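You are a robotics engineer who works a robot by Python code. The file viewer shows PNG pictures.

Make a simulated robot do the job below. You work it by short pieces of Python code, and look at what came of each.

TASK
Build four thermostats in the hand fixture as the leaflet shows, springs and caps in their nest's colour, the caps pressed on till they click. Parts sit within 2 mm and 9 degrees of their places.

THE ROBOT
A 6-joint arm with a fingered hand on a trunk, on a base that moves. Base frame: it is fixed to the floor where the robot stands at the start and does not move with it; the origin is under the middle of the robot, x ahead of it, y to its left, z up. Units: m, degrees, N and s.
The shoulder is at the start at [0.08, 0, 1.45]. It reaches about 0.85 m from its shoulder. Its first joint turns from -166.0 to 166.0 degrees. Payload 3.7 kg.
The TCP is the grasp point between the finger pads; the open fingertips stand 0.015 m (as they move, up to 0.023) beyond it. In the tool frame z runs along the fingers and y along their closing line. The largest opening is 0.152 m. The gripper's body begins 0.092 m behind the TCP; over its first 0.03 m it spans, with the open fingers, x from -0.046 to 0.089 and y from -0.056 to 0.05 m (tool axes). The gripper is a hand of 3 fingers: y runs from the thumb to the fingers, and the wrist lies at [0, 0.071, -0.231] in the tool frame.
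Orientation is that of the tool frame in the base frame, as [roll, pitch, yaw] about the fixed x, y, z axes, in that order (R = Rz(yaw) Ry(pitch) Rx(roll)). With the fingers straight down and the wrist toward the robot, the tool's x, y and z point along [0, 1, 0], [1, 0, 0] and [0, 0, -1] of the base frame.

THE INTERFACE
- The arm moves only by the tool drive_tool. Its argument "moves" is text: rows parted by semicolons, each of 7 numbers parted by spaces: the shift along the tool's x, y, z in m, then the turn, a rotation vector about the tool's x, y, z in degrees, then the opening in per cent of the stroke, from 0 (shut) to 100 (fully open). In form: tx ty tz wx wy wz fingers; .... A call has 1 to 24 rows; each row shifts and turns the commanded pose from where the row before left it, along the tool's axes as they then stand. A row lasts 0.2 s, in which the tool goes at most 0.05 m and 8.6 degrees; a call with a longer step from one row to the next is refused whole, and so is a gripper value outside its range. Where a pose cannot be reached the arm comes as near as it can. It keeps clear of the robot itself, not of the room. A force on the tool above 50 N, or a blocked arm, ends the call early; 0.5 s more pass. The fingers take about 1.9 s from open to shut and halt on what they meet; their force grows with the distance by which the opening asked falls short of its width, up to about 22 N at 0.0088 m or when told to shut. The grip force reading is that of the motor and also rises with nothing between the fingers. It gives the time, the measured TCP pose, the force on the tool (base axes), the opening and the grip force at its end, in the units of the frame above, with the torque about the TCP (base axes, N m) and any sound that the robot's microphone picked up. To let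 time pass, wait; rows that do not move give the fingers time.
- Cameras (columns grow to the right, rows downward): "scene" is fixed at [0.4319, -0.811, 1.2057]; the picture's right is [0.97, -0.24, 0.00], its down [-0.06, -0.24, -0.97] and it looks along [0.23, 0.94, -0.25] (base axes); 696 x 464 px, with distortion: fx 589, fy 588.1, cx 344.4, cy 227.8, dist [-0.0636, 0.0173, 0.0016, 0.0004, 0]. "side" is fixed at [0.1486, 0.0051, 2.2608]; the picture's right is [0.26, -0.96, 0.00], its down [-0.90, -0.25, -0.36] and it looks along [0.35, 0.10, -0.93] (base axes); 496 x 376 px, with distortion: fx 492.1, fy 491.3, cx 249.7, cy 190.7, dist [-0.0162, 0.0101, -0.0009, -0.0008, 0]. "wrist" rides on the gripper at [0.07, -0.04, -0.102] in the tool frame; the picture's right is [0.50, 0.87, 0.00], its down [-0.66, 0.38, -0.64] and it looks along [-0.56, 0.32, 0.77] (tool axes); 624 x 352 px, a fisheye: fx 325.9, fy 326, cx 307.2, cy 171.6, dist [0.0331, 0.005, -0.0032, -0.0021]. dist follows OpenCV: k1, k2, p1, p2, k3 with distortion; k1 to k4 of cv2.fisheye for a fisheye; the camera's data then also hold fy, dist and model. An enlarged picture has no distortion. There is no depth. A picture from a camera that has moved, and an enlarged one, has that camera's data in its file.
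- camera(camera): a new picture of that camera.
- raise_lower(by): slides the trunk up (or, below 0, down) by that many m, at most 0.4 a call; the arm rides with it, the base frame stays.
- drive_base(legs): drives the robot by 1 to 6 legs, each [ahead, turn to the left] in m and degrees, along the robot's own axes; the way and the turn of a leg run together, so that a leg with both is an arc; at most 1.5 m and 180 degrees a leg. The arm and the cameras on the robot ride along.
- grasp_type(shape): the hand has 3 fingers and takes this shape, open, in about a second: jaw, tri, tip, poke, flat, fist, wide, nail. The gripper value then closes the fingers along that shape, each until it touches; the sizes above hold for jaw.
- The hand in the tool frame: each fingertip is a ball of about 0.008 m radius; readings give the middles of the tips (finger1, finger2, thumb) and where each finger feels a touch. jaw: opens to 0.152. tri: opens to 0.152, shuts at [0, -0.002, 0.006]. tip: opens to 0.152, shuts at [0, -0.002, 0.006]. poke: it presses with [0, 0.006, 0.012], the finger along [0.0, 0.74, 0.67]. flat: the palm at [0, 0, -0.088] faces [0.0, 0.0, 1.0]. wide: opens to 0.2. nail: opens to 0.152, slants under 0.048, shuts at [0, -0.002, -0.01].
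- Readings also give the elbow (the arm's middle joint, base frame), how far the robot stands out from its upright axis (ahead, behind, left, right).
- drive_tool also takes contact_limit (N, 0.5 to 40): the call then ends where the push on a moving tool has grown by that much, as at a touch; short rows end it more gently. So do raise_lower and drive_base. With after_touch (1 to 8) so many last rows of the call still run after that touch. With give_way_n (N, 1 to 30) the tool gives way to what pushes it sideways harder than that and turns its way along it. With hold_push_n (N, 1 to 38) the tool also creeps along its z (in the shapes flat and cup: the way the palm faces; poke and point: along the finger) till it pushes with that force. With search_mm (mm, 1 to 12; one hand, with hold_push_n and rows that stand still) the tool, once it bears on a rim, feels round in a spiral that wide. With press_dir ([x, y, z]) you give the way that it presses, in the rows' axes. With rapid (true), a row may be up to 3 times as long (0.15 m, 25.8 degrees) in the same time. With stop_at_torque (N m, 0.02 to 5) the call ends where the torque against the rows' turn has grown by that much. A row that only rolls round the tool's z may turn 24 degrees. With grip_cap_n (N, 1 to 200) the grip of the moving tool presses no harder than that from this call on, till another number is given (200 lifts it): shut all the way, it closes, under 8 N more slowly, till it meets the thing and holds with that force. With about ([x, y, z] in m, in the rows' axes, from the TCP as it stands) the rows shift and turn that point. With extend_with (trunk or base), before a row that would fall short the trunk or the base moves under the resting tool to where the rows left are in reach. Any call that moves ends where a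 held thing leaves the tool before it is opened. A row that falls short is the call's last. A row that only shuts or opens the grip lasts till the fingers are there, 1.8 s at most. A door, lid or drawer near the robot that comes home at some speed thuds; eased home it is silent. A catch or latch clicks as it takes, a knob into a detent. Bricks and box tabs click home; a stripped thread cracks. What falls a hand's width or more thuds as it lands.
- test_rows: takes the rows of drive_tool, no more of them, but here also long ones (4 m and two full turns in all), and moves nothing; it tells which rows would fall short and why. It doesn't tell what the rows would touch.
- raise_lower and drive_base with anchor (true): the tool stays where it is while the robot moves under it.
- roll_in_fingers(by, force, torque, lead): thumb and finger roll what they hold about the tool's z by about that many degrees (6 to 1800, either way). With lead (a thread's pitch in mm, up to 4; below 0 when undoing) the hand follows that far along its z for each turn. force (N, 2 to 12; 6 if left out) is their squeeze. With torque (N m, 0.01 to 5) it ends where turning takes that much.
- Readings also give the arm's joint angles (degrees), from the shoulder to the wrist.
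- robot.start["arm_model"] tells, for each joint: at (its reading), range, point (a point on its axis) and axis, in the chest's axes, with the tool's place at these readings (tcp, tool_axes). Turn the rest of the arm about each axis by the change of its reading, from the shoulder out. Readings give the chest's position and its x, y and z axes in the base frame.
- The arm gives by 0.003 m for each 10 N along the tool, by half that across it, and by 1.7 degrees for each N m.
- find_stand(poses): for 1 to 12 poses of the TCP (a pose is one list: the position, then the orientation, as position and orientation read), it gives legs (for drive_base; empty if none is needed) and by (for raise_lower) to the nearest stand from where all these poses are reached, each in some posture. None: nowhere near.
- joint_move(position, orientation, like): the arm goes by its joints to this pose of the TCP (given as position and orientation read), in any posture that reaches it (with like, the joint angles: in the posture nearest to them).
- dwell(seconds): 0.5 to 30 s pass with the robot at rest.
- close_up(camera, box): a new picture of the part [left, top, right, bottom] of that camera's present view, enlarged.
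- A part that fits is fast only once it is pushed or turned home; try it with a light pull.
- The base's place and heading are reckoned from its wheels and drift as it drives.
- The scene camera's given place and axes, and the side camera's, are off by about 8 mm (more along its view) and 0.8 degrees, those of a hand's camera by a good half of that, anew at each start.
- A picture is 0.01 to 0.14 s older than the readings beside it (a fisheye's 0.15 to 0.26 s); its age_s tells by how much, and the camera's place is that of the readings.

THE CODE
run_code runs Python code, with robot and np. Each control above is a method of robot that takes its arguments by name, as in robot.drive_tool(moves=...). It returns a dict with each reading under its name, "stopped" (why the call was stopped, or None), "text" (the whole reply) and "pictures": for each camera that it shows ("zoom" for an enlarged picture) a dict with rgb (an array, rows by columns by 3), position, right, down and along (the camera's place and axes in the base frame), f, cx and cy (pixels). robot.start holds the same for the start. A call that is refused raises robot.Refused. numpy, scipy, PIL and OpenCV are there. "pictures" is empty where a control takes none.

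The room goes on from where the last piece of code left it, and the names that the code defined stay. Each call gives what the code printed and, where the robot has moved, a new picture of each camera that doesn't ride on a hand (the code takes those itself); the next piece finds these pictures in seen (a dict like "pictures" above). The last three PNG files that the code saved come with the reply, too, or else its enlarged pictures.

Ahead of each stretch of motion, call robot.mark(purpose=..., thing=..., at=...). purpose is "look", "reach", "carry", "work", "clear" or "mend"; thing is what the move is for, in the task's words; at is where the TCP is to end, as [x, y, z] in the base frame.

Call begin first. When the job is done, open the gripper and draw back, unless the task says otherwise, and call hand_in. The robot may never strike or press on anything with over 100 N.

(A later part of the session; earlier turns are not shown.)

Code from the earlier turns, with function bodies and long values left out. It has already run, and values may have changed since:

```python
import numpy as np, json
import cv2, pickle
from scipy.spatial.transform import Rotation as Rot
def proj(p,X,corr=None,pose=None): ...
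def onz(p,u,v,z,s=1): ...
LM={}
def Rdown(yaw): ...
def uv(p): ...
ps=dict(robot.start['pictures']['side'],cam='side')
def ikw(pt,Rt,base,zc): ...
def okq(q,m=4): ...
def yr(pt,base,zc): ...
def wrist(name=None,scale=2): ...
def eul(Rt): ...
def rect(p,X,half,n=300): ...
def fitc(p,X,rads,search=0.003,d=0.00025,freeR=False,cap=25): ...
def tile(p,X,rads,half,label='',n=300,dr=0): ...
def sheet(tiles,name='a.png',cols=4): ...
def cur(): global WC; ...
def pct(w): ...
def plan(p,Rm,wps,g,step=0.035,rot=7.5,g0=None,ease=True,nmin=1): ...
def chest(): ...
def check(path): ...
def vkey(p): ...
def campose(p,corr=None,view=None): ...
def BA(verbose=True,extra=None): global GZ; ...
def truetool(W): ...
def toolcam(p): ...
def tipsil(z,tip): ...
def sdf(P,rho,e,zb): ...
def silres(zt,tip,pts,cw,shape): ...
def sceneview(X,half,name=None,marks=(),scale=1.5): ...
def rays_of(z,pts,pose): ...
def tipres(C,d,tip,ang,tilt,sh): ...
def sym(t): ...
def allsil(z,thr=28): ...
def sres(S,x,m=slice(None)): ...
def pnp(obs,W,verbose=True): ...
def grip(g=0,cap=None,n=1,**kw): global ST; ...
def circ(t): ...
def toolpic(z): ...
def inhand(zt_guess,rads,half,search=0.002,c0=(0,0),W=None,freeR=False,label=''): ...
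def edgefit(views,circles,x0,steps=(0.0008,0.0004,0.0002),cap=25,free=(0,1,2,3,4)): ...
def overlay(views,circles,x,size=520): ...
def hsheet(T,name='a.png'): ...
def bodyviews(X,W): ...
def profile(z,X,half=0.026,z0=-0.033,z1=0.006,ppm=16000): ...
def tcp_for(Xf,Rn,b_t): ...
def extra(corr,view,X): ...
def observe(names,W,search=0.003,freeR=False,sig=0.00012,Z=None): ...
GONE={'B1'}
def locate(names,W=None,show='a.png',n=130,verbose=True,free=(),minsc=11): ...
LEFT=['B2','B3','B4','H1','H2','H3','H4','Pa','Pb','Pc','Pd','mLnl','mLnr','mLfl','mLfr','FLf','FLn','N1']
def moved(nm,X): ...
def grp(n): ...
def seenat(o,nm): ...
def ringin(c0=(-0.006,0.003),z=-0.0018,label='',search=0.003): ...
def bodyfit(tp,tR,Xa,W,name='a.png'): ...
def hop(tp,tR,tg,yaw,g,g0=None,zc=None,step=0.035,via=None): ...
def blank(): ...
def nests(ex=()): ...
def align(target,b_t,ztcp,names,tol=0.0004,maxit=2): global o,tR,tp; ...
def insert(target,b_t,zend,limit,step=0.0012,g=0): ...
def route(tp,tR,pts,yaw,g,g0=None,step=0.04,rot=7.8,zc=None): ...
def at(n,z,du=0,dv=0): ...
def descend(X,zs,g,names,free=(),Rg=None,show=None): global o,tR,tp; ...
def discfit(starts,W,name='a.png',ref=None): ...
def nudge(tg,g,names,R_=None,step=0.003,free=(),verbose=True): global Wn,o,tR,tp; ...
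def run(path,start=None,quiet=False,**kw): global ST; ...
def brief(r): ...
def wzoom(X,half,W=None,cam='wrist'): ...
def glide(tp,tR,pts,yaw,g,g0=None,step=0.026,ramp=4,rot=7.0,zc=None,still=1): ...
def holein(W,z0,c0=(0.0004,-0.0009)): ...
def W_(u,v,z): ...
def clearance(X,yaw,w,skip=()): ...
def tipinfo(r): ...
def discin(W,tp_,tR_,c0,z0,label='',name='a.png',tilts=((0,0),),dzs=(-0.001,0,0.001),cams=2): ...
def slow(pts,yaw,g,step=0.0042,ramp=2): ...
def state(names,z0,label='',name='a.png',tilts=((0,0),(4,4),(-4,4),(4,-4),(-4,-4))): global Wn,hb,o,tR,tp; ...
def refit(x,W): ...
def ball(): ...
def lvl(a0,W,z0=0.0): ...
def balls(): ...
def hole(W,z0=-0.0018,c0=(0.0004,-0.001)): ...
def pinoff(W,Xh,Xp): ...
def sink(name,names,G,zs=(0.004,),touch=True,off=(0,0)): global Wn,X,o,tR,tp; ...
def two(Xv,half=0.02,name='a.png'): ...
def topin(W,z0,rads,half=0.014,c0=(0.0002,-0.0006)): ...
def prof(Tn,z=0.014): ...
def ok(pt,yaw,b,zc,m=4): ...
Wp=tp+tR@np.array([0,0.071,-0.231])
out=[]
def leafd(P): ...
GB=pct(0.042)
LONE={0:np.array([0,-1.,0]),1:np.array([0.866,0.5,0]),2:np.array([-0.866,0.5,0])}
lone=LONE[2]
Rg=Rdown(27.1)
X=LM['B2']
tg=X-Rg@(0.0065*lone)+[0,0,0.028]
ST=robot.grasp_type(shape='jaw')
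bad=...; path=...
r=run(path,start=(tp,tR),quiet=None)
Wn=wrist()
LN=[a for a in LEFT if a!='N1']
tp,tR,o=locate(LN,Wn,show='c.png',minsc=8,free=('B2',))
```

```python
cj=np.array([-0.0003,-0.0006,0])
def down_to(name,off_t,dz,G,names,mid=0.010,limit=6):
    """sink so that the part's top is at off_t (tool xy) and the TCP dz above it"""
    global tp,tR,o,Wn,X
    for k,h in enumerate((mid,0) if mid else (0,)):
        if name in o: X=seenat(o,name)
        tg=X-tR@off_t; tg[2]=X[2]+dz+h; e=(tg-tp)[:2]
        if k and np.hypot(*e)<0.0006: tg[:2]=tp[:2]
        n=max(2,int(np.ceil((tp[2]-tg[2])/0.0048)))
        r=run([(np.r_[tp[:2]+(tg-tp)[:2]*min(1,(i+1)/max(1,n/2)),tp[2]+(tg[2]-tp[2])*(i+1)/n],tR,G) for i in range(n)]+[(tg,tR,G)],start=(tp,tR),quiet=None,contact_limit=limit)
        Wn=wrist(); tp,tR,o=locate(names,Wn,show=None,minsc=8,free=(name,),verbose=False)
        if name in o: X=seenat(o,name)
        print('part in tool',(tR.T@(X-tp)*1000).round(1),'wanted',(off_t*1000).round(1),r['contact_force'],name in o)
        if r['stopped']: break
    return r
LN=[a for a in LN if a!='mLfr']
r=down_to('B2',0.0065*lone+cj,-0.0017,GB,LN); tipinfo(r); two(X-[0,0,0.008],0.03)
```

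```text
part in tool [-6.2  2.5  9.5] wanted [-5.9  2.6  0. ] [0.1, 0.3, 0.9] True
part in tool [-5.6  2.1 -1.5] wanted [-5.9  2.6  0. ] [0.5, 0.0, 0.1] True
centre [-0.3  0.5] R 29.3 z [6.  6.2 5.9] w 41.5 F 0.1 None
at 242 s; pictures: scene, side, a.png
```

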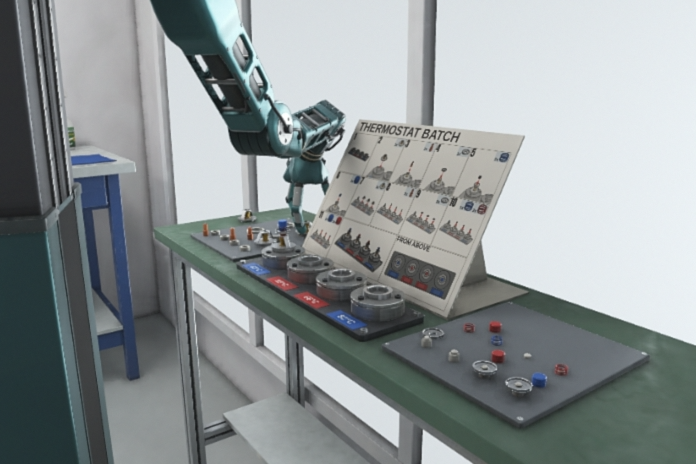

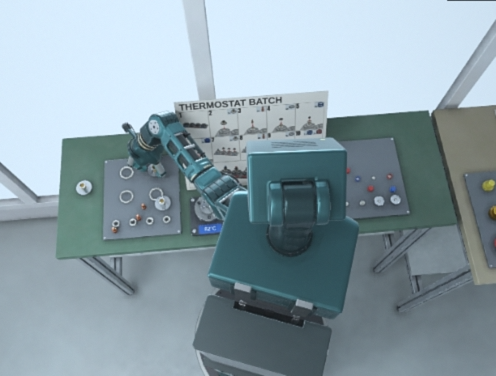

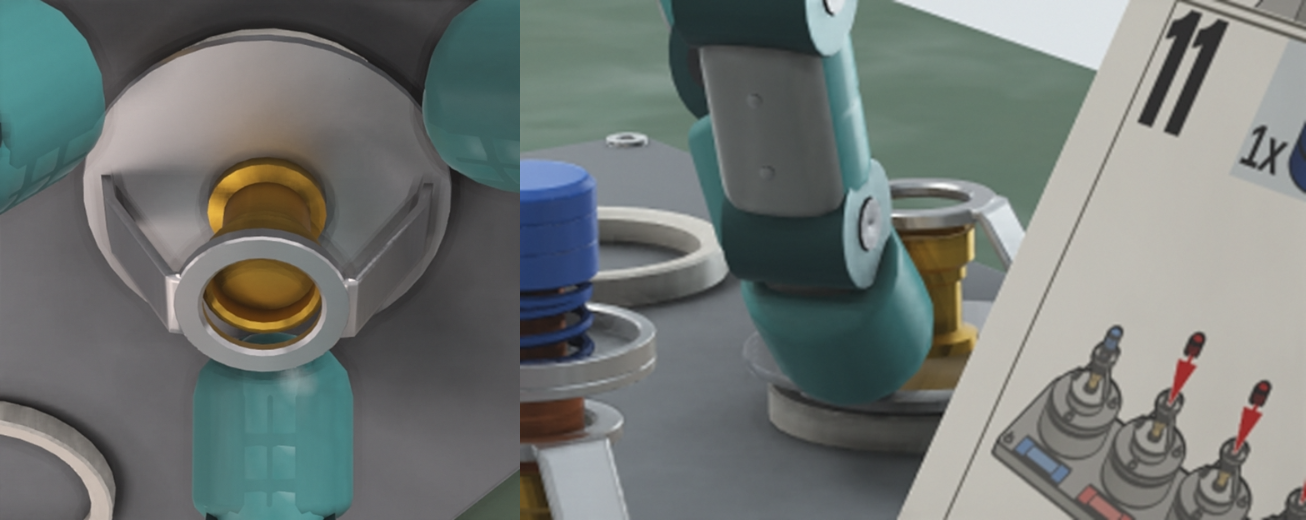

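```python
robot.mark(purpose='work',thing='thermostat body (for nest 2): grip',at=list(tp))
r=grip(0,4,n=2); r=grip(0,6,n=1); tipinfo(r); Wn=wrist()
Xa,i0=ringin(c0=(-0.0066,0.0035),z=-0.0022,label='gripped')
tp,tR,o=locate([a for a in LN if a!='B2'],Wn,show=None,minsc=8,verbose=False)
robot.mark(purpose='carry',thing='thermostat body (for nest 2)',at=list(LM['N2']+[0,0,0.018]))
r=run([(tp+[0,0,dz],tR,0) for dz in (0.002,0.006,0.011,0.014,0.014,0.014)],start=(tp,tR),quiet=None); tipinfo(r); Wn=wrist()
Xb,i1=ringin(c0=Xa[:2],z=-0.0022,label='lifted'); hsheet([cv2.resize(i0,(460,460)),cv2.resize(i1,(460,460))],'b.png')
GONE.add('B2'); tp,tR,o=locate(LN,Wn,show=None,minsc=8,verbose=False)
print(bodyfit(tp,tR,Xb,Wn))
```

```text
t: 243.6 | contact_force: [0.8, -1.0, -0.3] | mean force: [-0.1, -0.29, -0.02] | grip_width: 0.0081 | grip_force: 3.4 | fingertips: [[0.007, 0.0044, 0.006], [-0.0174, 0.0107, 0.0054], [0.0002, -0.0102, 0.0061]] | touch: [[0.0033, 0.0032, 0.0071], [-0.013, 0.008, 0.0071], [-0.0022, -0.0061, 0.005]]
t: 244.3 | contact_force: [-0.2, -0.5, 0.2] | mean force: [0.1, -0.36, -0.1] | grip_width: 0.0086 | grip_force: 4.2 | fingertips: [[0.007, 0.0044, 0.006], [-0.0174, 0.0107, 0.0054], [-0.0005, -0.0093, 0.005]] | touch: [[0.0037, 0.002, 0.0079], [-0.0143, 0.0069, 0.0071], [-0.0026, -0.0052, 0.0028]]
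centre [-6.4  2.8] R 13.5 z [6.  5.4 5. ] | in 4.1 below 1.9 z 7.9 | in 4.9 below 1.7 z 7.1 | in 4.6 below -2.2 z 2.8 w 8.6 F 4.2 None
gripped in tool mm [-7.45  1.74 -2.2 ] score 45.0 dr 0.00
centre [-5.7  1.8] R 12.9 z [6.  6.4 6.3] | in 5.4 below -0.3 z 5.7 | in 4.8 below -0.6 z 5.8 | in 4.1 below -0.7 z 5.6 w 8.4 F 4.0 None
lifted in tool mm [-7.24  1.26 -2.2 ] score 43.1 dr 0.00
[0.6727 0.4496 0.8815] [0.1 0.4] 89.0
[0.6726 0.4496 0.8815] [0.1 0.5] 89.0
[0.6727 0.4496 0.8815] [0.1 0.4] 89.0
(array([0.6726, 0.4496, 0.8815, 0.0016, 0.0083]), {'position': array([ 0.4319, -0.811 ,  1.2057]), 'right': array([ 0.9701, -0.2429,  0.    ]), 'down': array([-0.0611, -0.2441, -0.9678]), 'along': array([ 0.235 ,  0.9389, -0.2516]), 'f': 8864.1, 'cx': 933.4, 'cy': 264.9, 'age_s': 0.03, 'rgb': array([[[111, 132, 119],
        [111, 132, 119],
        [111, 132, 118],
        ...,
        [102, 102,  96],
        [107, 106, 101],
        [109, 107, 104]],

       [[110, 131, 119],
        [110, 131, 119],
        [111, 132, 120],
        ...,
        [101, 101,  95],
        [108, 107, 102],
        [111, 109, 105]],

       [[113, 134, 121],
        [112, 133, 121],
        [111, 131, 119],
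        ...,
        [ 98,  98,  92],
        [111, 109, 104],
        [119, 117, 112]],

       ...,

       [[ 87,  70,  31],
        [ 86,  69,  31],
        [ 86,  68,  31],
        ...,
        [ 81,  80,  76],
        [ 79,  79,  75],
        [ 79,  79,  75]],

       [[ 85,  68,  29],
        [ 85,  68,  29],
        [ 87,  68,  30],
        ...,
        [ 86,  84,  80],
        [ 86,  86,  81],
        [ 85,  86,  81]],

       [[ 85,  68,  29],
        [ 86,  69,  30],
        [ 87,  68,  30],
        ...,
        [ 90,  89,  84],
        [ 89,  90,  84],
        [ 88,  90,  84]]], shape=(460, 696, 3), dtype=uint8), 'cam': 'scene', 'box': [292, 212, 319, 239], '_C': array([ 0.4319, -0.811 ,  1.2057]), '_R': array([[ 0.9701, -0.0611,  0.235 ],
       [-0.2428, -0.2441,  0.9389],
       [-0.    , -0.9678, -0.2516]]), '_k': (np.float64(0.4319), np.float64(-0.811), np.float64(1.2057), np.float64(0.235), np.float64(0.9389), np.float64(-0.2516))})
at 246 s; pictures: scene, side, b.png, a.png
```

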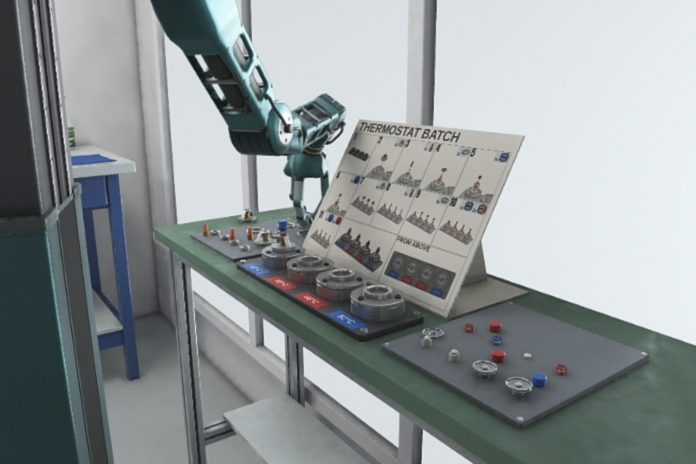

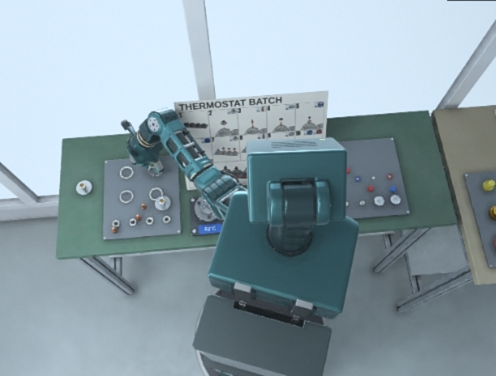

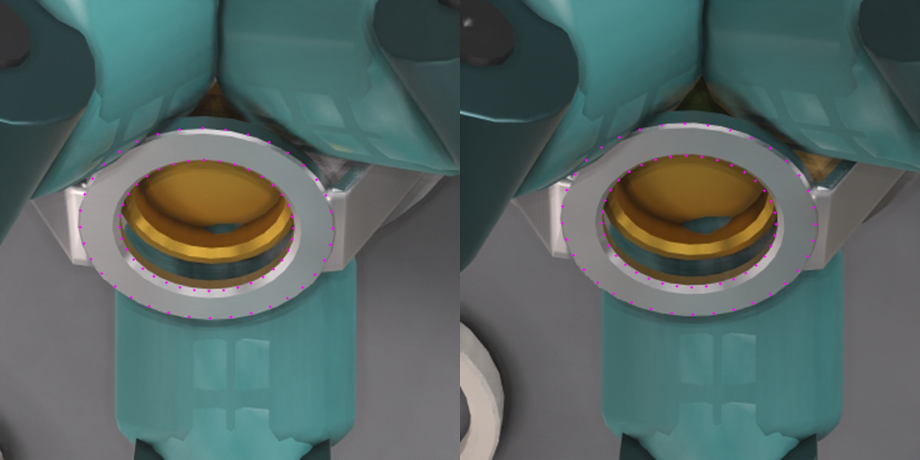

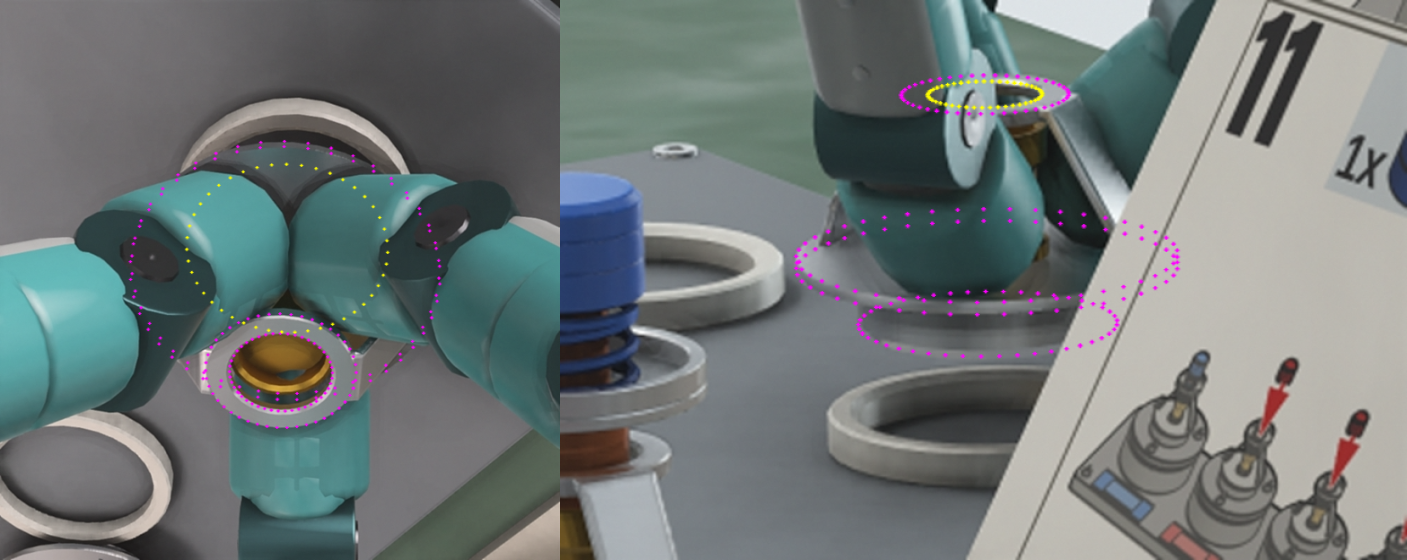

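```python
def spigot(Xr):
    xb=bodyfit(tp,tR,Xr,Wn)[0]; Rb=Rot.from_rotvec(np.r_[xb[3:],0]).as_matrix(); return tR.T@(xb[:3]+Rb@np.array([0,0,-0.0086])-tp),xb
import io,contextlib
with contextlib.redirect_stdout(io.StringIO()): b_t,xb=spigot(Xb)
print(b_t*1000)
Rg=Rdown(-9.5); tg=LM['N2']+[0,0,0.006]-Rg@b_t
path,bad=glide(tp,tR,[W_(0.735,0.19,0.94),W_(0.665,0.115,0.976),W_(0.642,0.027,0.980),W_(0.642,-0.03,0.974),np.r_[tg[:2],0.948],tg],-9.5,0,step=0.024,ramp=3,still=2)
print(len(path),min(leafd(p_+R_@np.array([0,0.071,-0.231])) for p_,R_,g_ in path)); assert not bad
print([(round(np.linalg.norm((p_+R_@b_t-LM['T1'])[:2])*1000),round((p_[2]-0.0268-0.9425)*1000)) for p_,R_,g_ in path if np.linalg.norm((p_-LM['T1'])[:2])<0.06])
r=run(path,start=(tp,tR),quiet=None); tipinfo(r); Wn=wrist(); NN=nests(('N1','N2')); tp,tR,o=locate(NN,Wn,show=None,minsc=8)
Xb,i1=ringin(c0=Xb[:2],z=-0.0022,label='at nest'); b_t,xb=spigot(Xb); print(b_t*1000,'spigot-nest',(tp+tR@b_t-LM['N2'])*1000)
```

```text
[-6.2572  0.5393 25.1623]
23 0.07049695554754588
[(59, 8), (37, 9), (15, 10), (9, 9), (30, 7), (51, 3)]
centre [-6.4  1.5] R 12.5 z [5.9 6.4 5.3] | in 3.9 below 2.0 z 7.9 | in 4.8 below -1.1 z 5.3 | in 5.4 below -1.1 z 4.2 w 7.4 F 5.8 None
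tool [0.6312 0.1605 0.9242] [179.89  -0.03  -9.26] vs reading [ 0.3 -0.1  1.2] resid {'N3': (0.0, 0.1), 'N4': (0.0, 0.1), 'n1b': (-0.1, 0.1), 'n1c': (0.0, 0.0), 'n2b': (0.0, -0.1), 'n2c': (-0.2, 0.1), 'n3a': (-0.0, -0.1), 'n3b': (0.1, -0.0), 'n3c': (0.0, -0.1), 'n4a': (-0.1, -0.1), 'n4c': (0.0, 0.0), 'FLf': (-0.0, -0.0), 'FRn': (0.0, 0.1), 'mLnr': (0.0, 0.2), 'H4': (0.1, -0.1), 'mRnl': (-0.0, -0.1)}
at nest in tool mm [-7.48  1.74 -2.2 ] score 36.3 dr 0.00
[0.6241 0.1607 0.9079] [0.5 2. ] 102.8
[0.6241 0.1608 0.9079] [0.6 2.1] 102.9
[0.6241 0.1607 0.9078] [0.4 2.1] 102.9
[-7.3349  0.9113 24.9365] spigot-nest [-0.8727 -0.4597  5.7033]
at 251 s; pictures: scene, side, a.png
```

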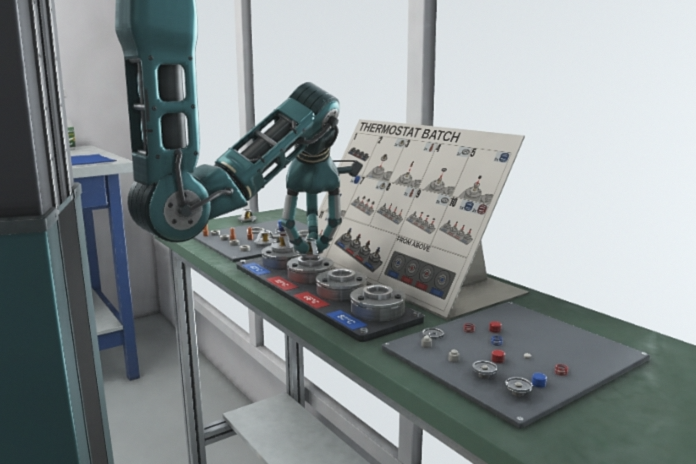

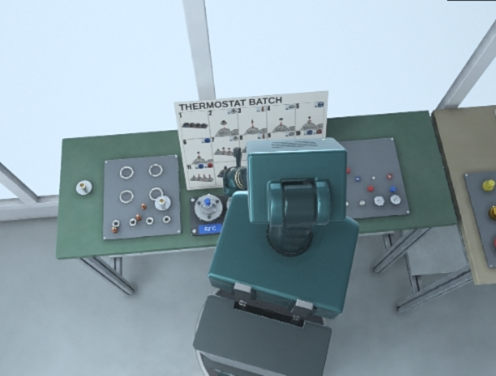

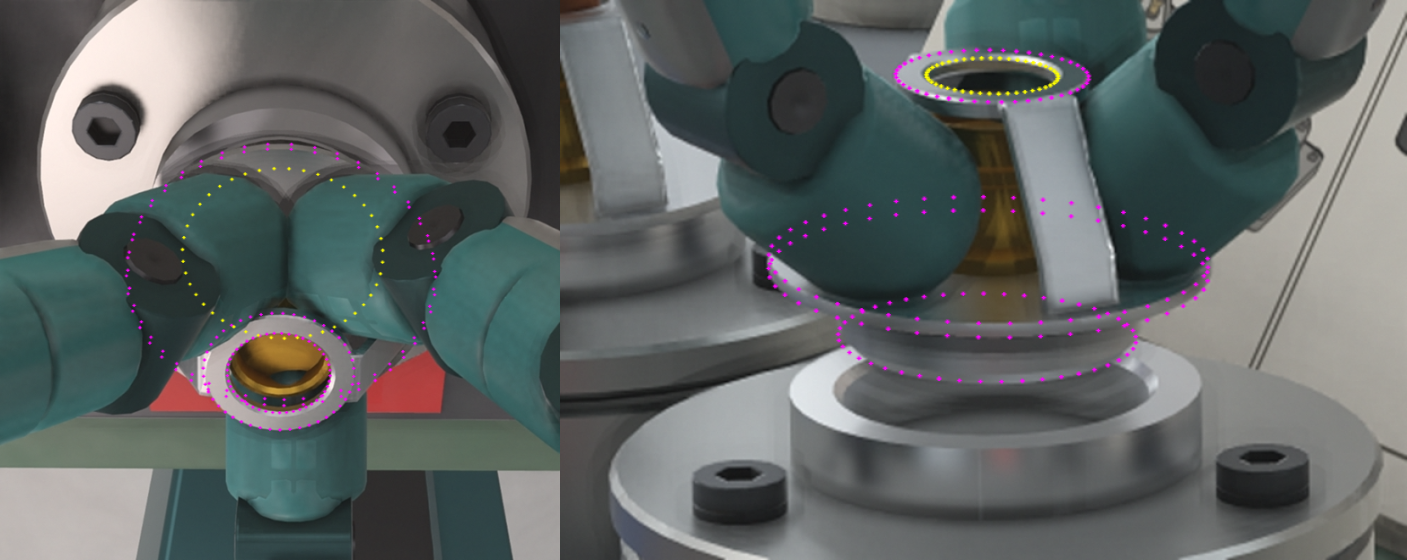

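```python
def seat_body(Nn,names):
    global tp,tR,o,Wn
    e=np.r_[(LM[Nn]-(tp+tR@b_t))[:2],0]; h=(tp+tR@b_t-LM[Nn])[2]
    r=run([(tp+e*f-[0,0,(h-0.0012)*g_],tR,0) for f,g_ in ((0.6,0.4),(1,0.8),(1,1),(1,1))],start=(tp,tR),quiet=None)
    Wn=wrist(); tp,tR,o=locate(names,Wn,show=None,minsc=8,verbose=False); d=tp+tR@b_t-LM[Nn]; print('spigot-nest',d*1000)
    e=-np.r_[d[:2],0]*(0.7 if np.hypot(*d[:2])>0.0005 else 0); D_=d[2]+0.0072+0.0012
    r=run([(tp+e-[0,0,D_*f],tR,0) for f in (0.1,0.25,0.4,0.55,0.7,0.85,1,1)],start=(tp,tR),contact_limit=9)
    Wn=wrist(); tp,tR,o=locate(names,Wn,show=None,minsc=8,verbose=False); print('tcp over nest',(tp[2]-LM[Nn][2])*1000)
    return r
robot.mark(purpose='work',thing='thermostat body: seat in nest 2',at=list(np.r_[tp[:2],LM['N2'][2]+0.0177]))
r=seat_body('N2',NN); Xb,i1=ringin(c0=Xb[:2],z=-0.003,label='seated'); xb=bodyfit(tp,tR,Xb,Wn)[0]; print((xb[:3]-LM['N2'])*1000)
```

```text
spigot-nest [-0.0519  0.8241  2.2809]
t: 254.5 | contact_force: [0.3, -0.1, 5.1] | grip_width: 0.009 | grip_force: 5.9 | fingertips: [[0.0061, 0.0032, 0.0056], [-0.0165, 0.0085, 0.0043], [0.0003, -0.0091, 0.0053]] | touch: [[0.0016, 0.0035, 0.0096], [-0.0133, 0.0076, 0.0078], [-0.0032, -0.0064, 0.0071]]
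tcp over nest 17.66455755933949
seated in tool mm [-7.35  1.   -3.  ] score 42.0 dr 0.00
[0.6248 0.1608 0.8948] [-1.1  0.5] 93.4
[0.6248 0.1609 0.8949] [-1.   0.5] 93.2
[0.6248 0.1608 0.8949] [-1.1  0.5] 93.3
[ 0.1364 -0.3767  1.3296]
at 255 s; pictures: scene, side, a.png
```

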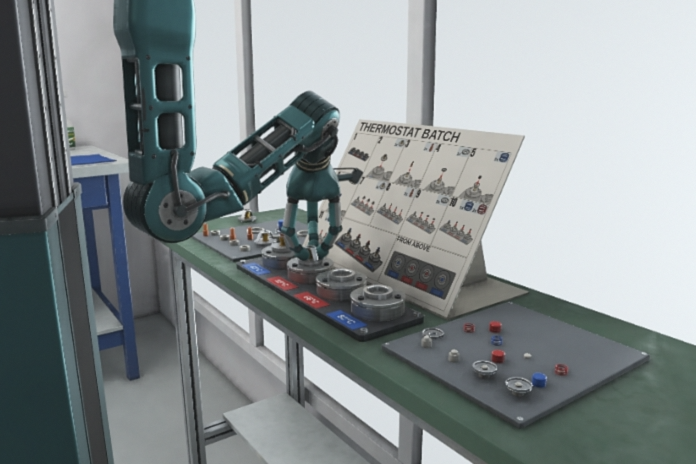

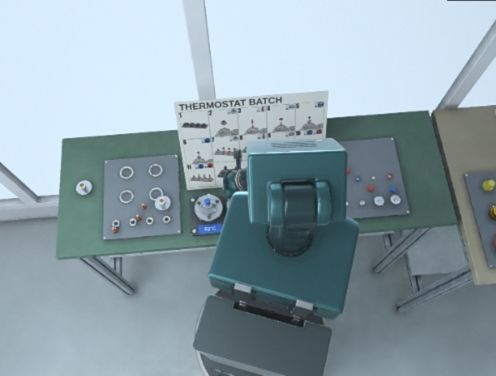

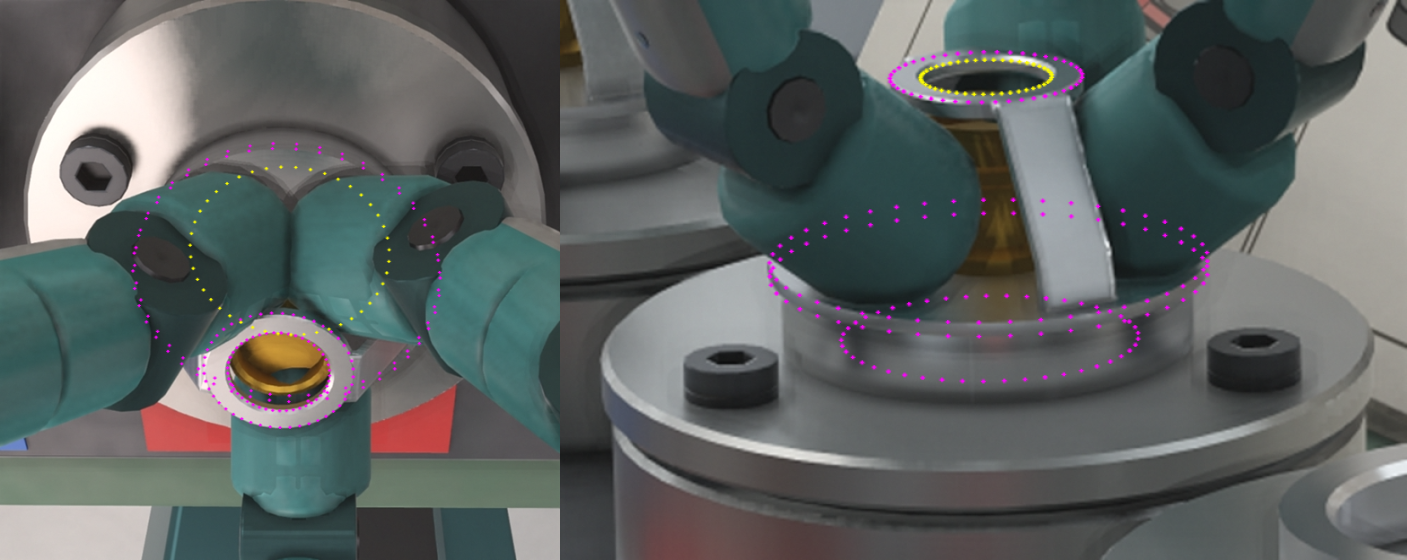

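```python
robot.mark(purpose='clear',thing='thermostat body (nest 2)',at=list(tp+[0,0,0.03]))
def letgo_body(Nn,Tn,names):
    global tp,tR,o,Wn
    r=run([(tp+[0,0,0.0012],tR,GB)]*3+[(tp+[0,0,dz],tR,GB) for dz in (0.005,0.016,0.028,0.031)],start=(tp,tR),quiet=None); Wn=wrist()
    LM[Tn]=LM[Nn]+[0,0,0.0214]; tp,tR,o=locate(names+[Tn],Wn,show=None,minsc=8,free=(Tn,),verbose=False); print(Tn,(seenat(o,Tn)-LM[Tn])*1000 if Tn in o else None); two(LM[Tn]-[0,0,0.01],0.032,'b.png')
letgo_body('N2','T2',NN)
lone=LONE[0]; Rg=Rdown(27.3); X=LM['B4']; off=0.0045*lone+cj; tg=X-Rg@off+[0,0,0.028]
robot.mark(purpose='reach',thing='thermostat body (for nest 4)',at=list(tg-[0,0,0.0297]))
path,bad=glide(tp,tR,[W_(0.645,-0.04,0.966),W_(0.648,0.03,0.970),W_(0.66,0.09,0.964),np.r_[tg[:2],0.932],tg],27.3,GB,step=0.035,ramp=2,still=2); print(len(path)); assert not bad
r=run(path,start=(tp,tR),quiet=None); Wn=wrist(); LN=[a for a in LEFT if a!='N1']+['n1a','n1b','n1c']; tp,tR,o=locate(LN,Wn,show=None,minsc=8,free=('B4',)); print((tp-tg)*1000); two(X-[0,0,0.008],0.035)
```

```text
T2 [ 0.2334 -0.2571  0.    ]
13
tool [0.5778 0.3858 0.9165] [-179.86    0.03   26.99] vs reading [ 0.4 -0.1  0.7] resid {'B4': (-0.0, -0.1), 'H1': (0.0, -0.1), 'H2': (0.0, -0.0), 'H4': (0.0, 0.0), 'Pa': (0.1, 0.1), 'Pb': (0.0, 0.0), 'Pc': (-0.1, -0.0), 'mLnr': (0.0, 0.1), 'FLf': (0.0, -0.0), 'FLn': (0.1, -0.1), 'n1a': (-0.1, 0.1), 'n1c': (0.1, -0.0)}
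[0.5289 0.079  1.4309]
at 259 s; pictures: scene, side, b.png, a.png
```

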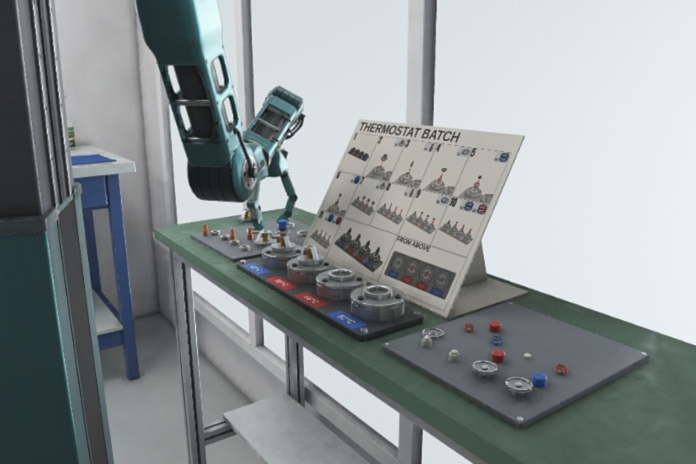

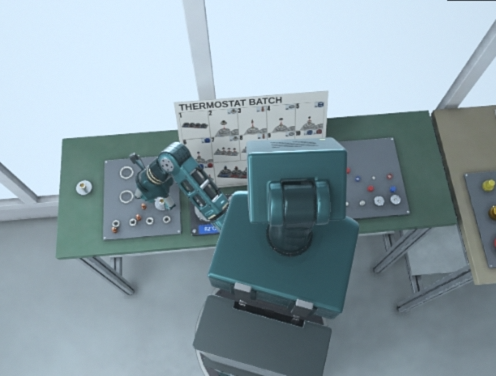

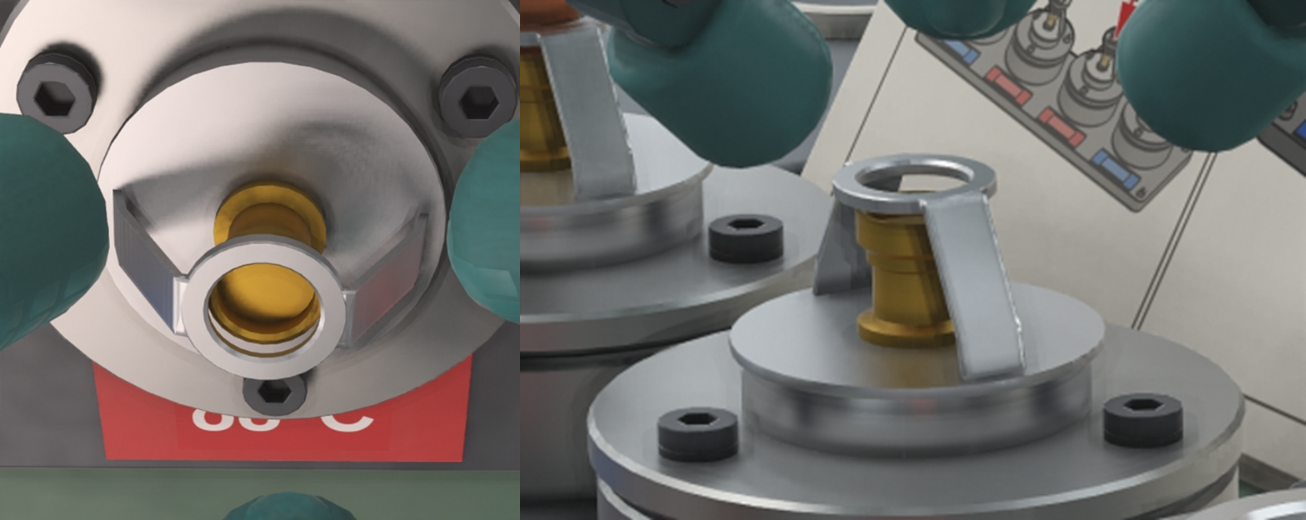

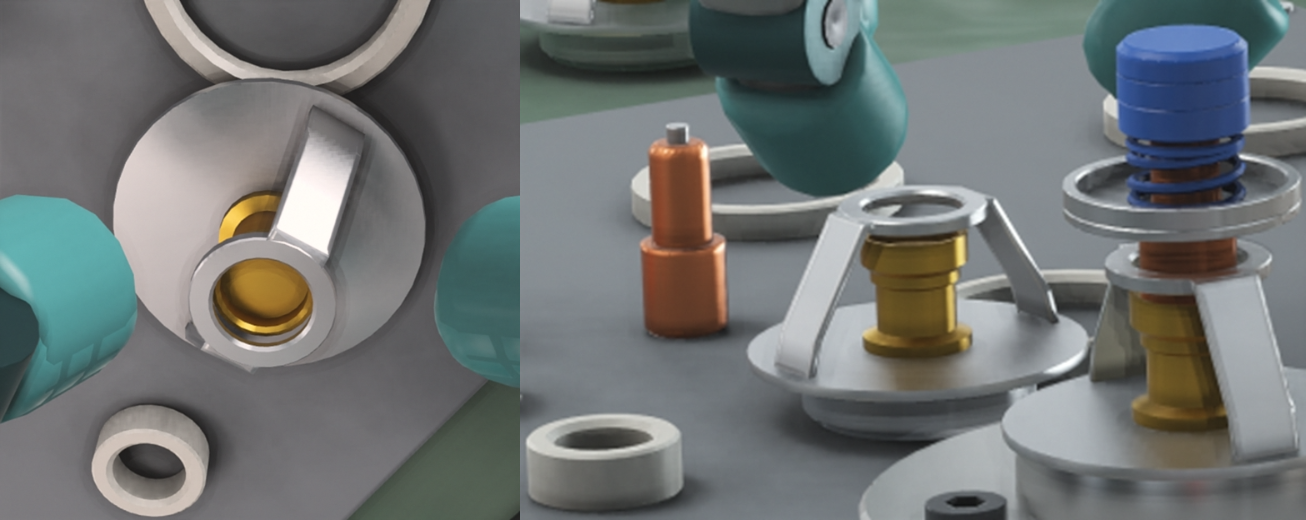

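```python
r=down_to('B4',off,-0.0017,GB,LN); tipinfo(r); two(X-[0,0,0.008],0.03)
```

```text
part in tool [-0.6 -5.2  9.4] wanted [-0.3 -5.1  0. ] [0.6, -0.1, 0.5] True
part in tool [-0.9 -6.2 -1.6] wanted [-0.3 -5.1  0. ] [-0.9, 0.0, 0.4] True
centre [-0.8 -0. ] R 29.2 z [4.9 6.4 5.4] w 41.9 F 0.0 None
at 261 s; pictures: scene, side, a.png
```

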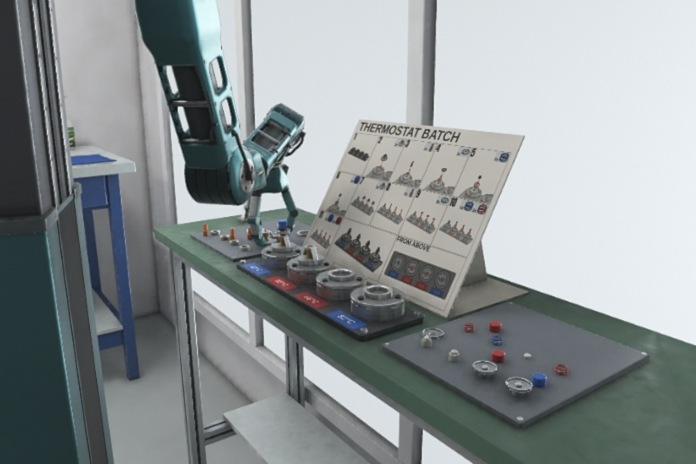

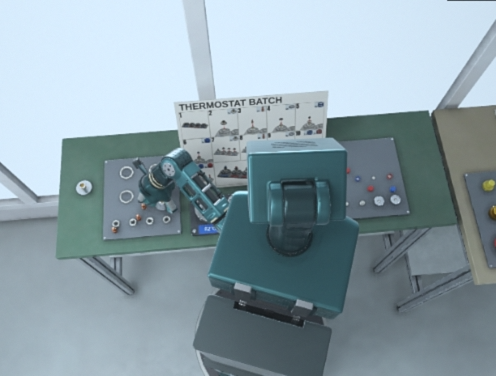

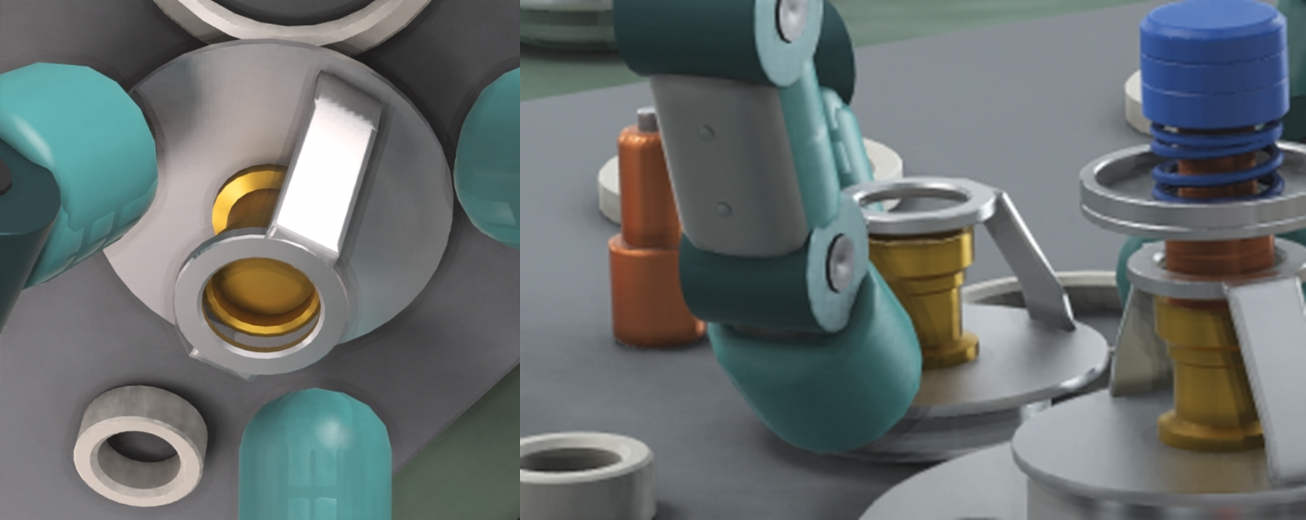

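```python
robot.mark(purpose='work',thing='thermostat body (for nest 4): grip',at=list(tp))
r=grip(0,4,n=3); tipinfo(r); Wn=wrist()
Xa,i0=ringin(c0=(-0.0006,-0.0055),z=-0.002,label='gripped',search=0.004); GONE.add('B4')
tp,tR,o=locate(LN,Wn,show=None,minsc=8,verbose=False); xb=bodyfit(tp,tR,Xa,Wn)[0]; print(tR.T@(xb[:3]-tp)*1000)
```

```text
t: 263.1 | contact_force: [-0.3, 0.3, -0.7] | mean force: [0.15, -0.16, 0.25] | grip_width: 0.0124 | grip_force: 3.0 | fingertips: [[0.009, 0.0049, 0.0051], [-0.0142, 0.0078, 0.0059], [0.0006, -0.0131, 0.0054]] | touch: [[0.0081, -0.0021, 0.0045], [-0.0122, 0.0039, 0.0053], [-0.0025, -0.0119, 0.0058]]
centre [-3.4 -0.3] R 13.5 z [5.1 5.9 5.4] | in 7.1 below -0.6 z 4.5 | in 4.4 below -0.6 z 5.3 | in 3.3 below 0.4 z 5.8 w 12.4 F 3.0 None
gripped in tool mm [-4.57 -4.96 -2.  ] score 26.5 dr 0.00
[0.5692 0.3863 0.8679] [-1.1  1.7] 98.0
[0.5692 0.3863 0.868 ] [-1.1  1.8] 98.0
[0.5692 0.3863 0.868 ] [-1.1  1.8] 98.0
[-7.8074 -4.791  15.9272]
at 263 s; pictures: scene, side, a.png
```

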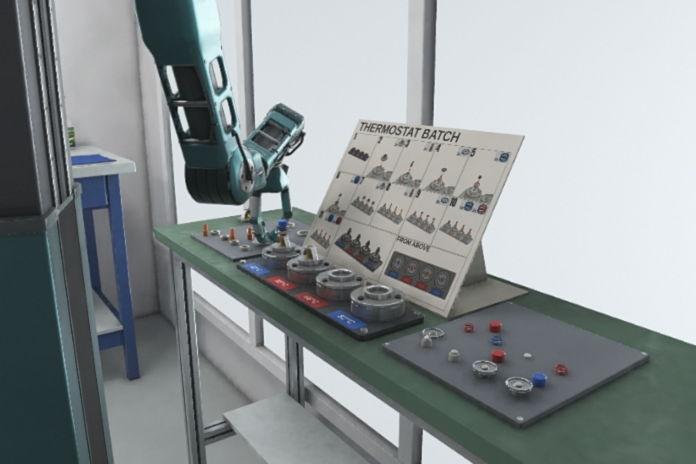

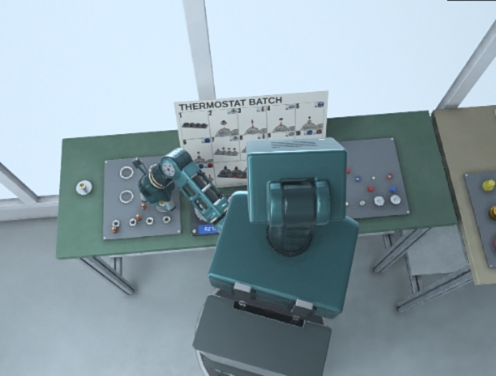

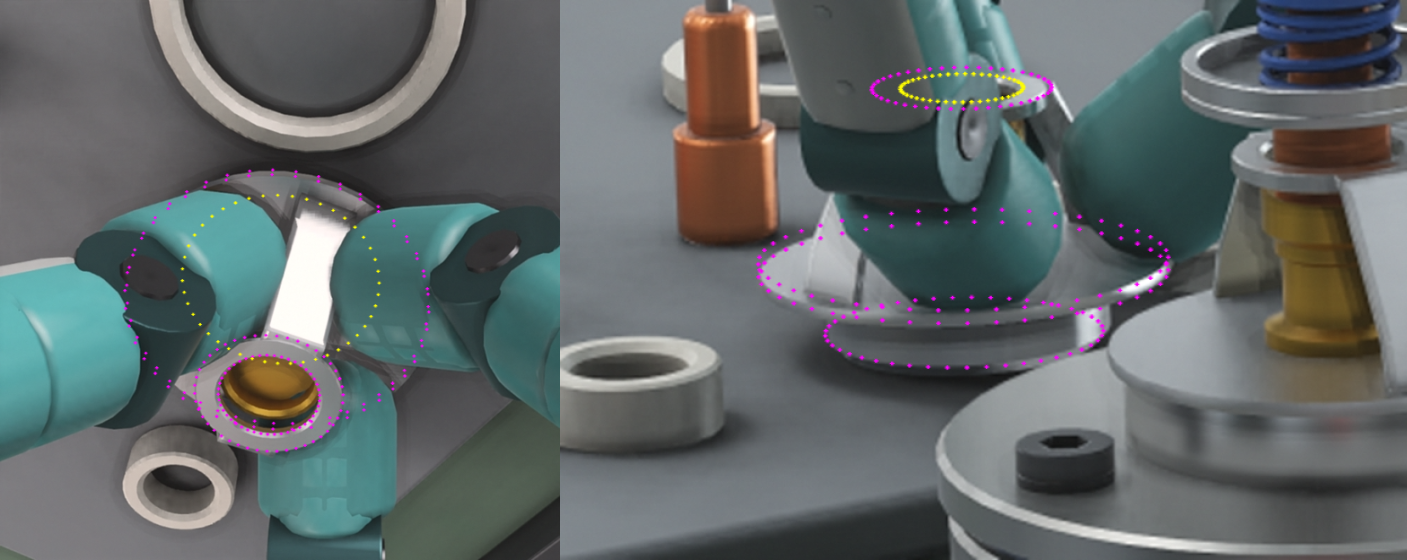

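```python
r=grip(0,6,n=2); tipinfo(r); Xa,i0=ringin(c0=(-0.0075,-0.0048),z=-0.004,label='firm',search=0.003)
robot.mark(purpose='carry',thing='thermostat body (for nest 4)',at=list(LM['N4']+[0,0,0.018]))
r=run([(tp+[0,0,dz],tR,0) for dz in (0.001,0.003,0.005,0.005,0.005,0.005,0.005)],start=(tp,tR),quiet=None); tipinfo(r); Wn=wrist()
Xb,i1=ringin(c0=Xa[:2],z=-0.004,label='lifted'); hsheet([cv2.resize(i0,(460,460)),cv2.resize(i1,(460,460))],'b.png')
tp,tR,o=locate(LN,Wn,show=None,minsc=8,verbose=False); b_t,xb=spigot(Xb); print(b_t*1000,np.degrees(xb[3:]))
```

```text
t: 264.0 | contact_force: [0.0, 0.0, 0.0] | mean force: [0.13, 0.01, -0.14] | grip_width: 0.0123 | grip_force: 4.6 | fingertips: [[0.009, 0.0049, 0.0051], [-0.0142, 0.0078, 0.0059], [0.0006, -0.0131, 0.0054]] | touch: [[0.0074, -0.0017, 0.0047], [-0.012, 0.0039, 0.006], [-0.0018, -0.0123, 0.006]]
centre [-3.4 -0.3] R 13.5 z [5.1 5.9 5.4] | in 6.8 below -0.4 z 4.7 | in 4.5 below 0.1 z 6.0 | in 2.5 below 0.6 z 6.0 w 12.3 F 4.6 None
firm in tool mm [-7.22 -4.86 -4.  ] score 42.5 dr 0.00
centre [-3.4 -0.3] R 13.5 z [5.1 5.7 5.4] | in 6.6 below 0.0 z 5.1 | in 4.4 below -0.4 z 5.3 | in 3.4 below 0.2 z 5.6 w 12.7 F 3.4 None
lifted in tool mm [-7.26 -4.78 -4.  ] score 41.4 dr 0.00
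[0.569  0.3864 0.8729] [-1.3  2.4] 96.5
[0.5691 0.3865 0.8729] [-1.   2.3] 96.4
[0.569  0.3863 0.8728] [-1.6  2.4] 96.5
[-8.5946 -4.5338 24.6797] [-1.5734  2.3664]
at 266 s; pictures: scene, side, b.png, a.png
```

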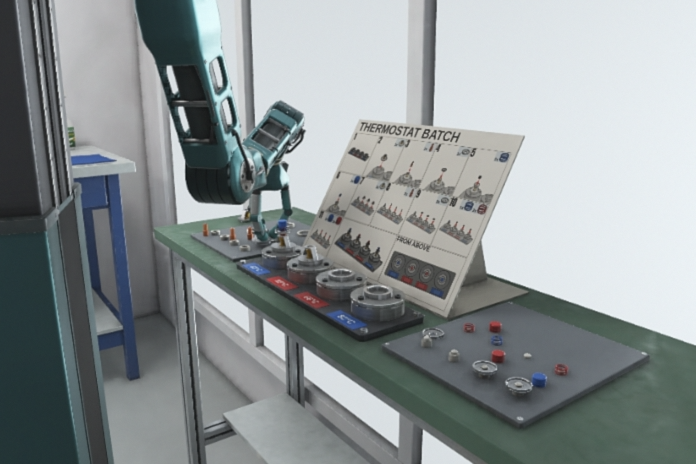

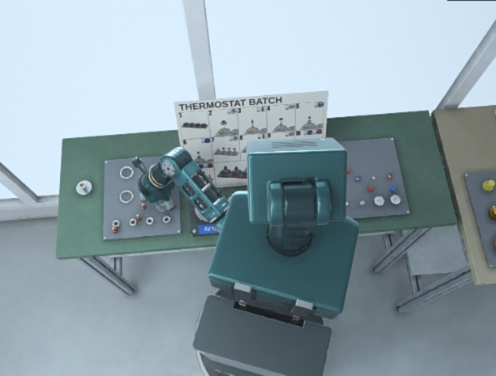

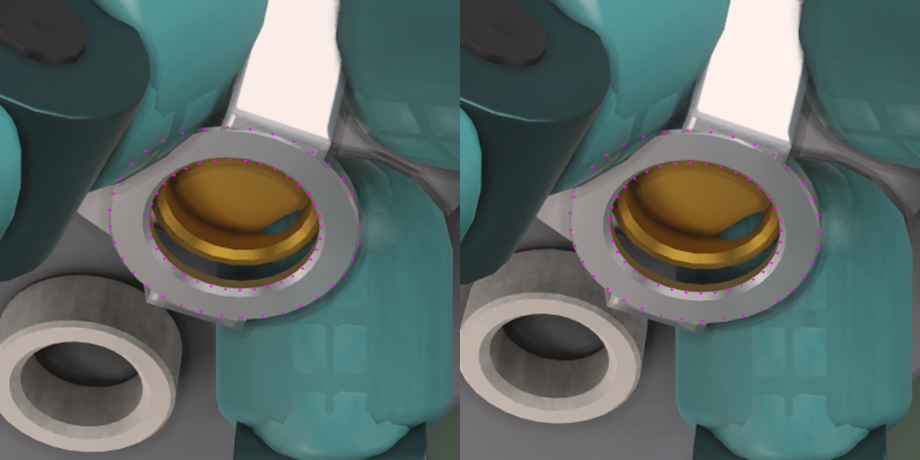

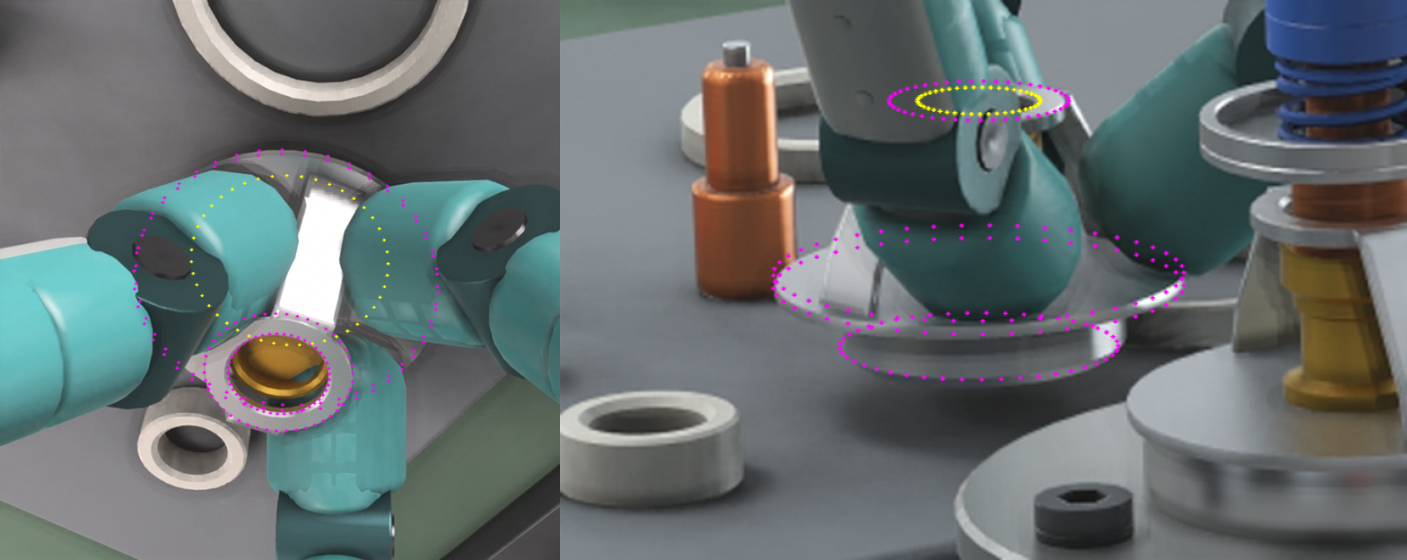

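```python
def topview(W,Xr,ref,half=0.016,n=560,cam='wrist'):
    """the plane of the ring's top, seen from above, with the direction ref (deg) to the right and lines every 10 deg"""
    z=wzoom(Xr,half*1.5,W,cam=cam); a=np.radians(ref); e1=np.array([np.cos(a),np.sin(a),0]); e2=np.array([-np.sin(a),np.cos(a),0])
    g=np.linspace(-half,half,n); A,B=np.meshgrid(g,-g); q=proj(z,(Xr+A[...,None]*e1+B[...,None]*e2).reshape(-1,3)).reshape(n,n,2).astype(np.float32)
    im=cv2.remap(z['rgb'],q[...,0],q[...,1],cv2.INTER_CUBIC); s=n/2/half
    for t in range(-30,31,10):
        for sg in (1,-1):
            c,s_=np.cos(np.radians(t))*sg,np.sin(np.radians(t))*sg
            cv2.line(im,(int(n/2+0.0125*s*c),int(n/2-0.0125*s*s_)),(int(n/2+0.0155*s*c),int(n/2-0.0155*s*s_)),(255,0,255) if t else (255,255,0),1,cv2.LINE_AA)
    cv2.circle(im,(n//2,n//2),int(0.0101*s),(0,255,0),1,cv2.LINE_AA)
    return im
Rb=Rot.from_rotvec(np.r_[xb[3:],0]).as_matrix(); Xr=xb[:3]+Rb@np.array([0,0,0.02])
hsheet([topview(Wn,Xr,eul(tR)[2])]); print(eul(tR))
```

```text
[-179.7389   -0.0222   26.923 ]
at 266 s; pictures: a.png
```

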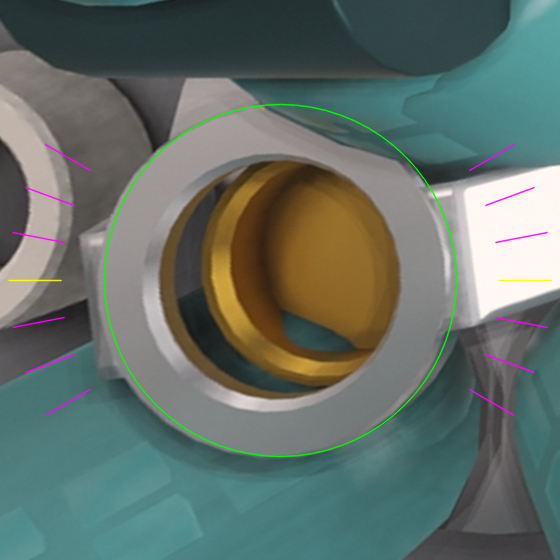

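```python
Rg=Rdown(-76.5); tg=LM['N4']+[0,0,0.006]-Rg@b_t
path,bad=glide(tp,tR,[tp+[0,0,0.035],W_(0.655,0.115,0.972),W_(0.645,0.027,0.980),W_(0.648,-0.03,0.974),W_(0.650,-0.10,0.952),W_(0.648,-0.19,0.937),np.r_[tg[:2],0.932],tg],-76.5,0,step=0.030,ramp=3,still=2)
print(len(path),[int(eul(R_)[2]) for p_,R_,g_ in path]); assert not bad
def over(path,b_t,rad=0.0235):
    out=[]
    for nm_,P_,r_,h_ in TALL:
        c=[(p_+R_@b_t)[2]-h_ for p_,R_,g_ in path if np.linalg.norm((p_+R_@b_t-P_)[:2])<rad+r_+0.008]
        if c: out.append((nm_,round(min(c)*1000)))
    return out
TALL=[('cap1',LM['T1'],0.0145,0.9425),('body2',LM['T2'],0.023,0.915),('n3',LM['N3'],0.04,0.8935),('Pc',LM['Pc'],0.006,0.888)]
print(over(path,b_t))
```

```text
23 [26, 26, 26, 21, 16, 10, 3, -2, -9, -16, -22, -29, -36, -42, -49, -56, -62, -69, -74, -76, -76, -76, -76]
[('cap1', 8), ('body2', 8), ('n3', 16)]
at 266 s; pictures: none, as the robot has not moved
```

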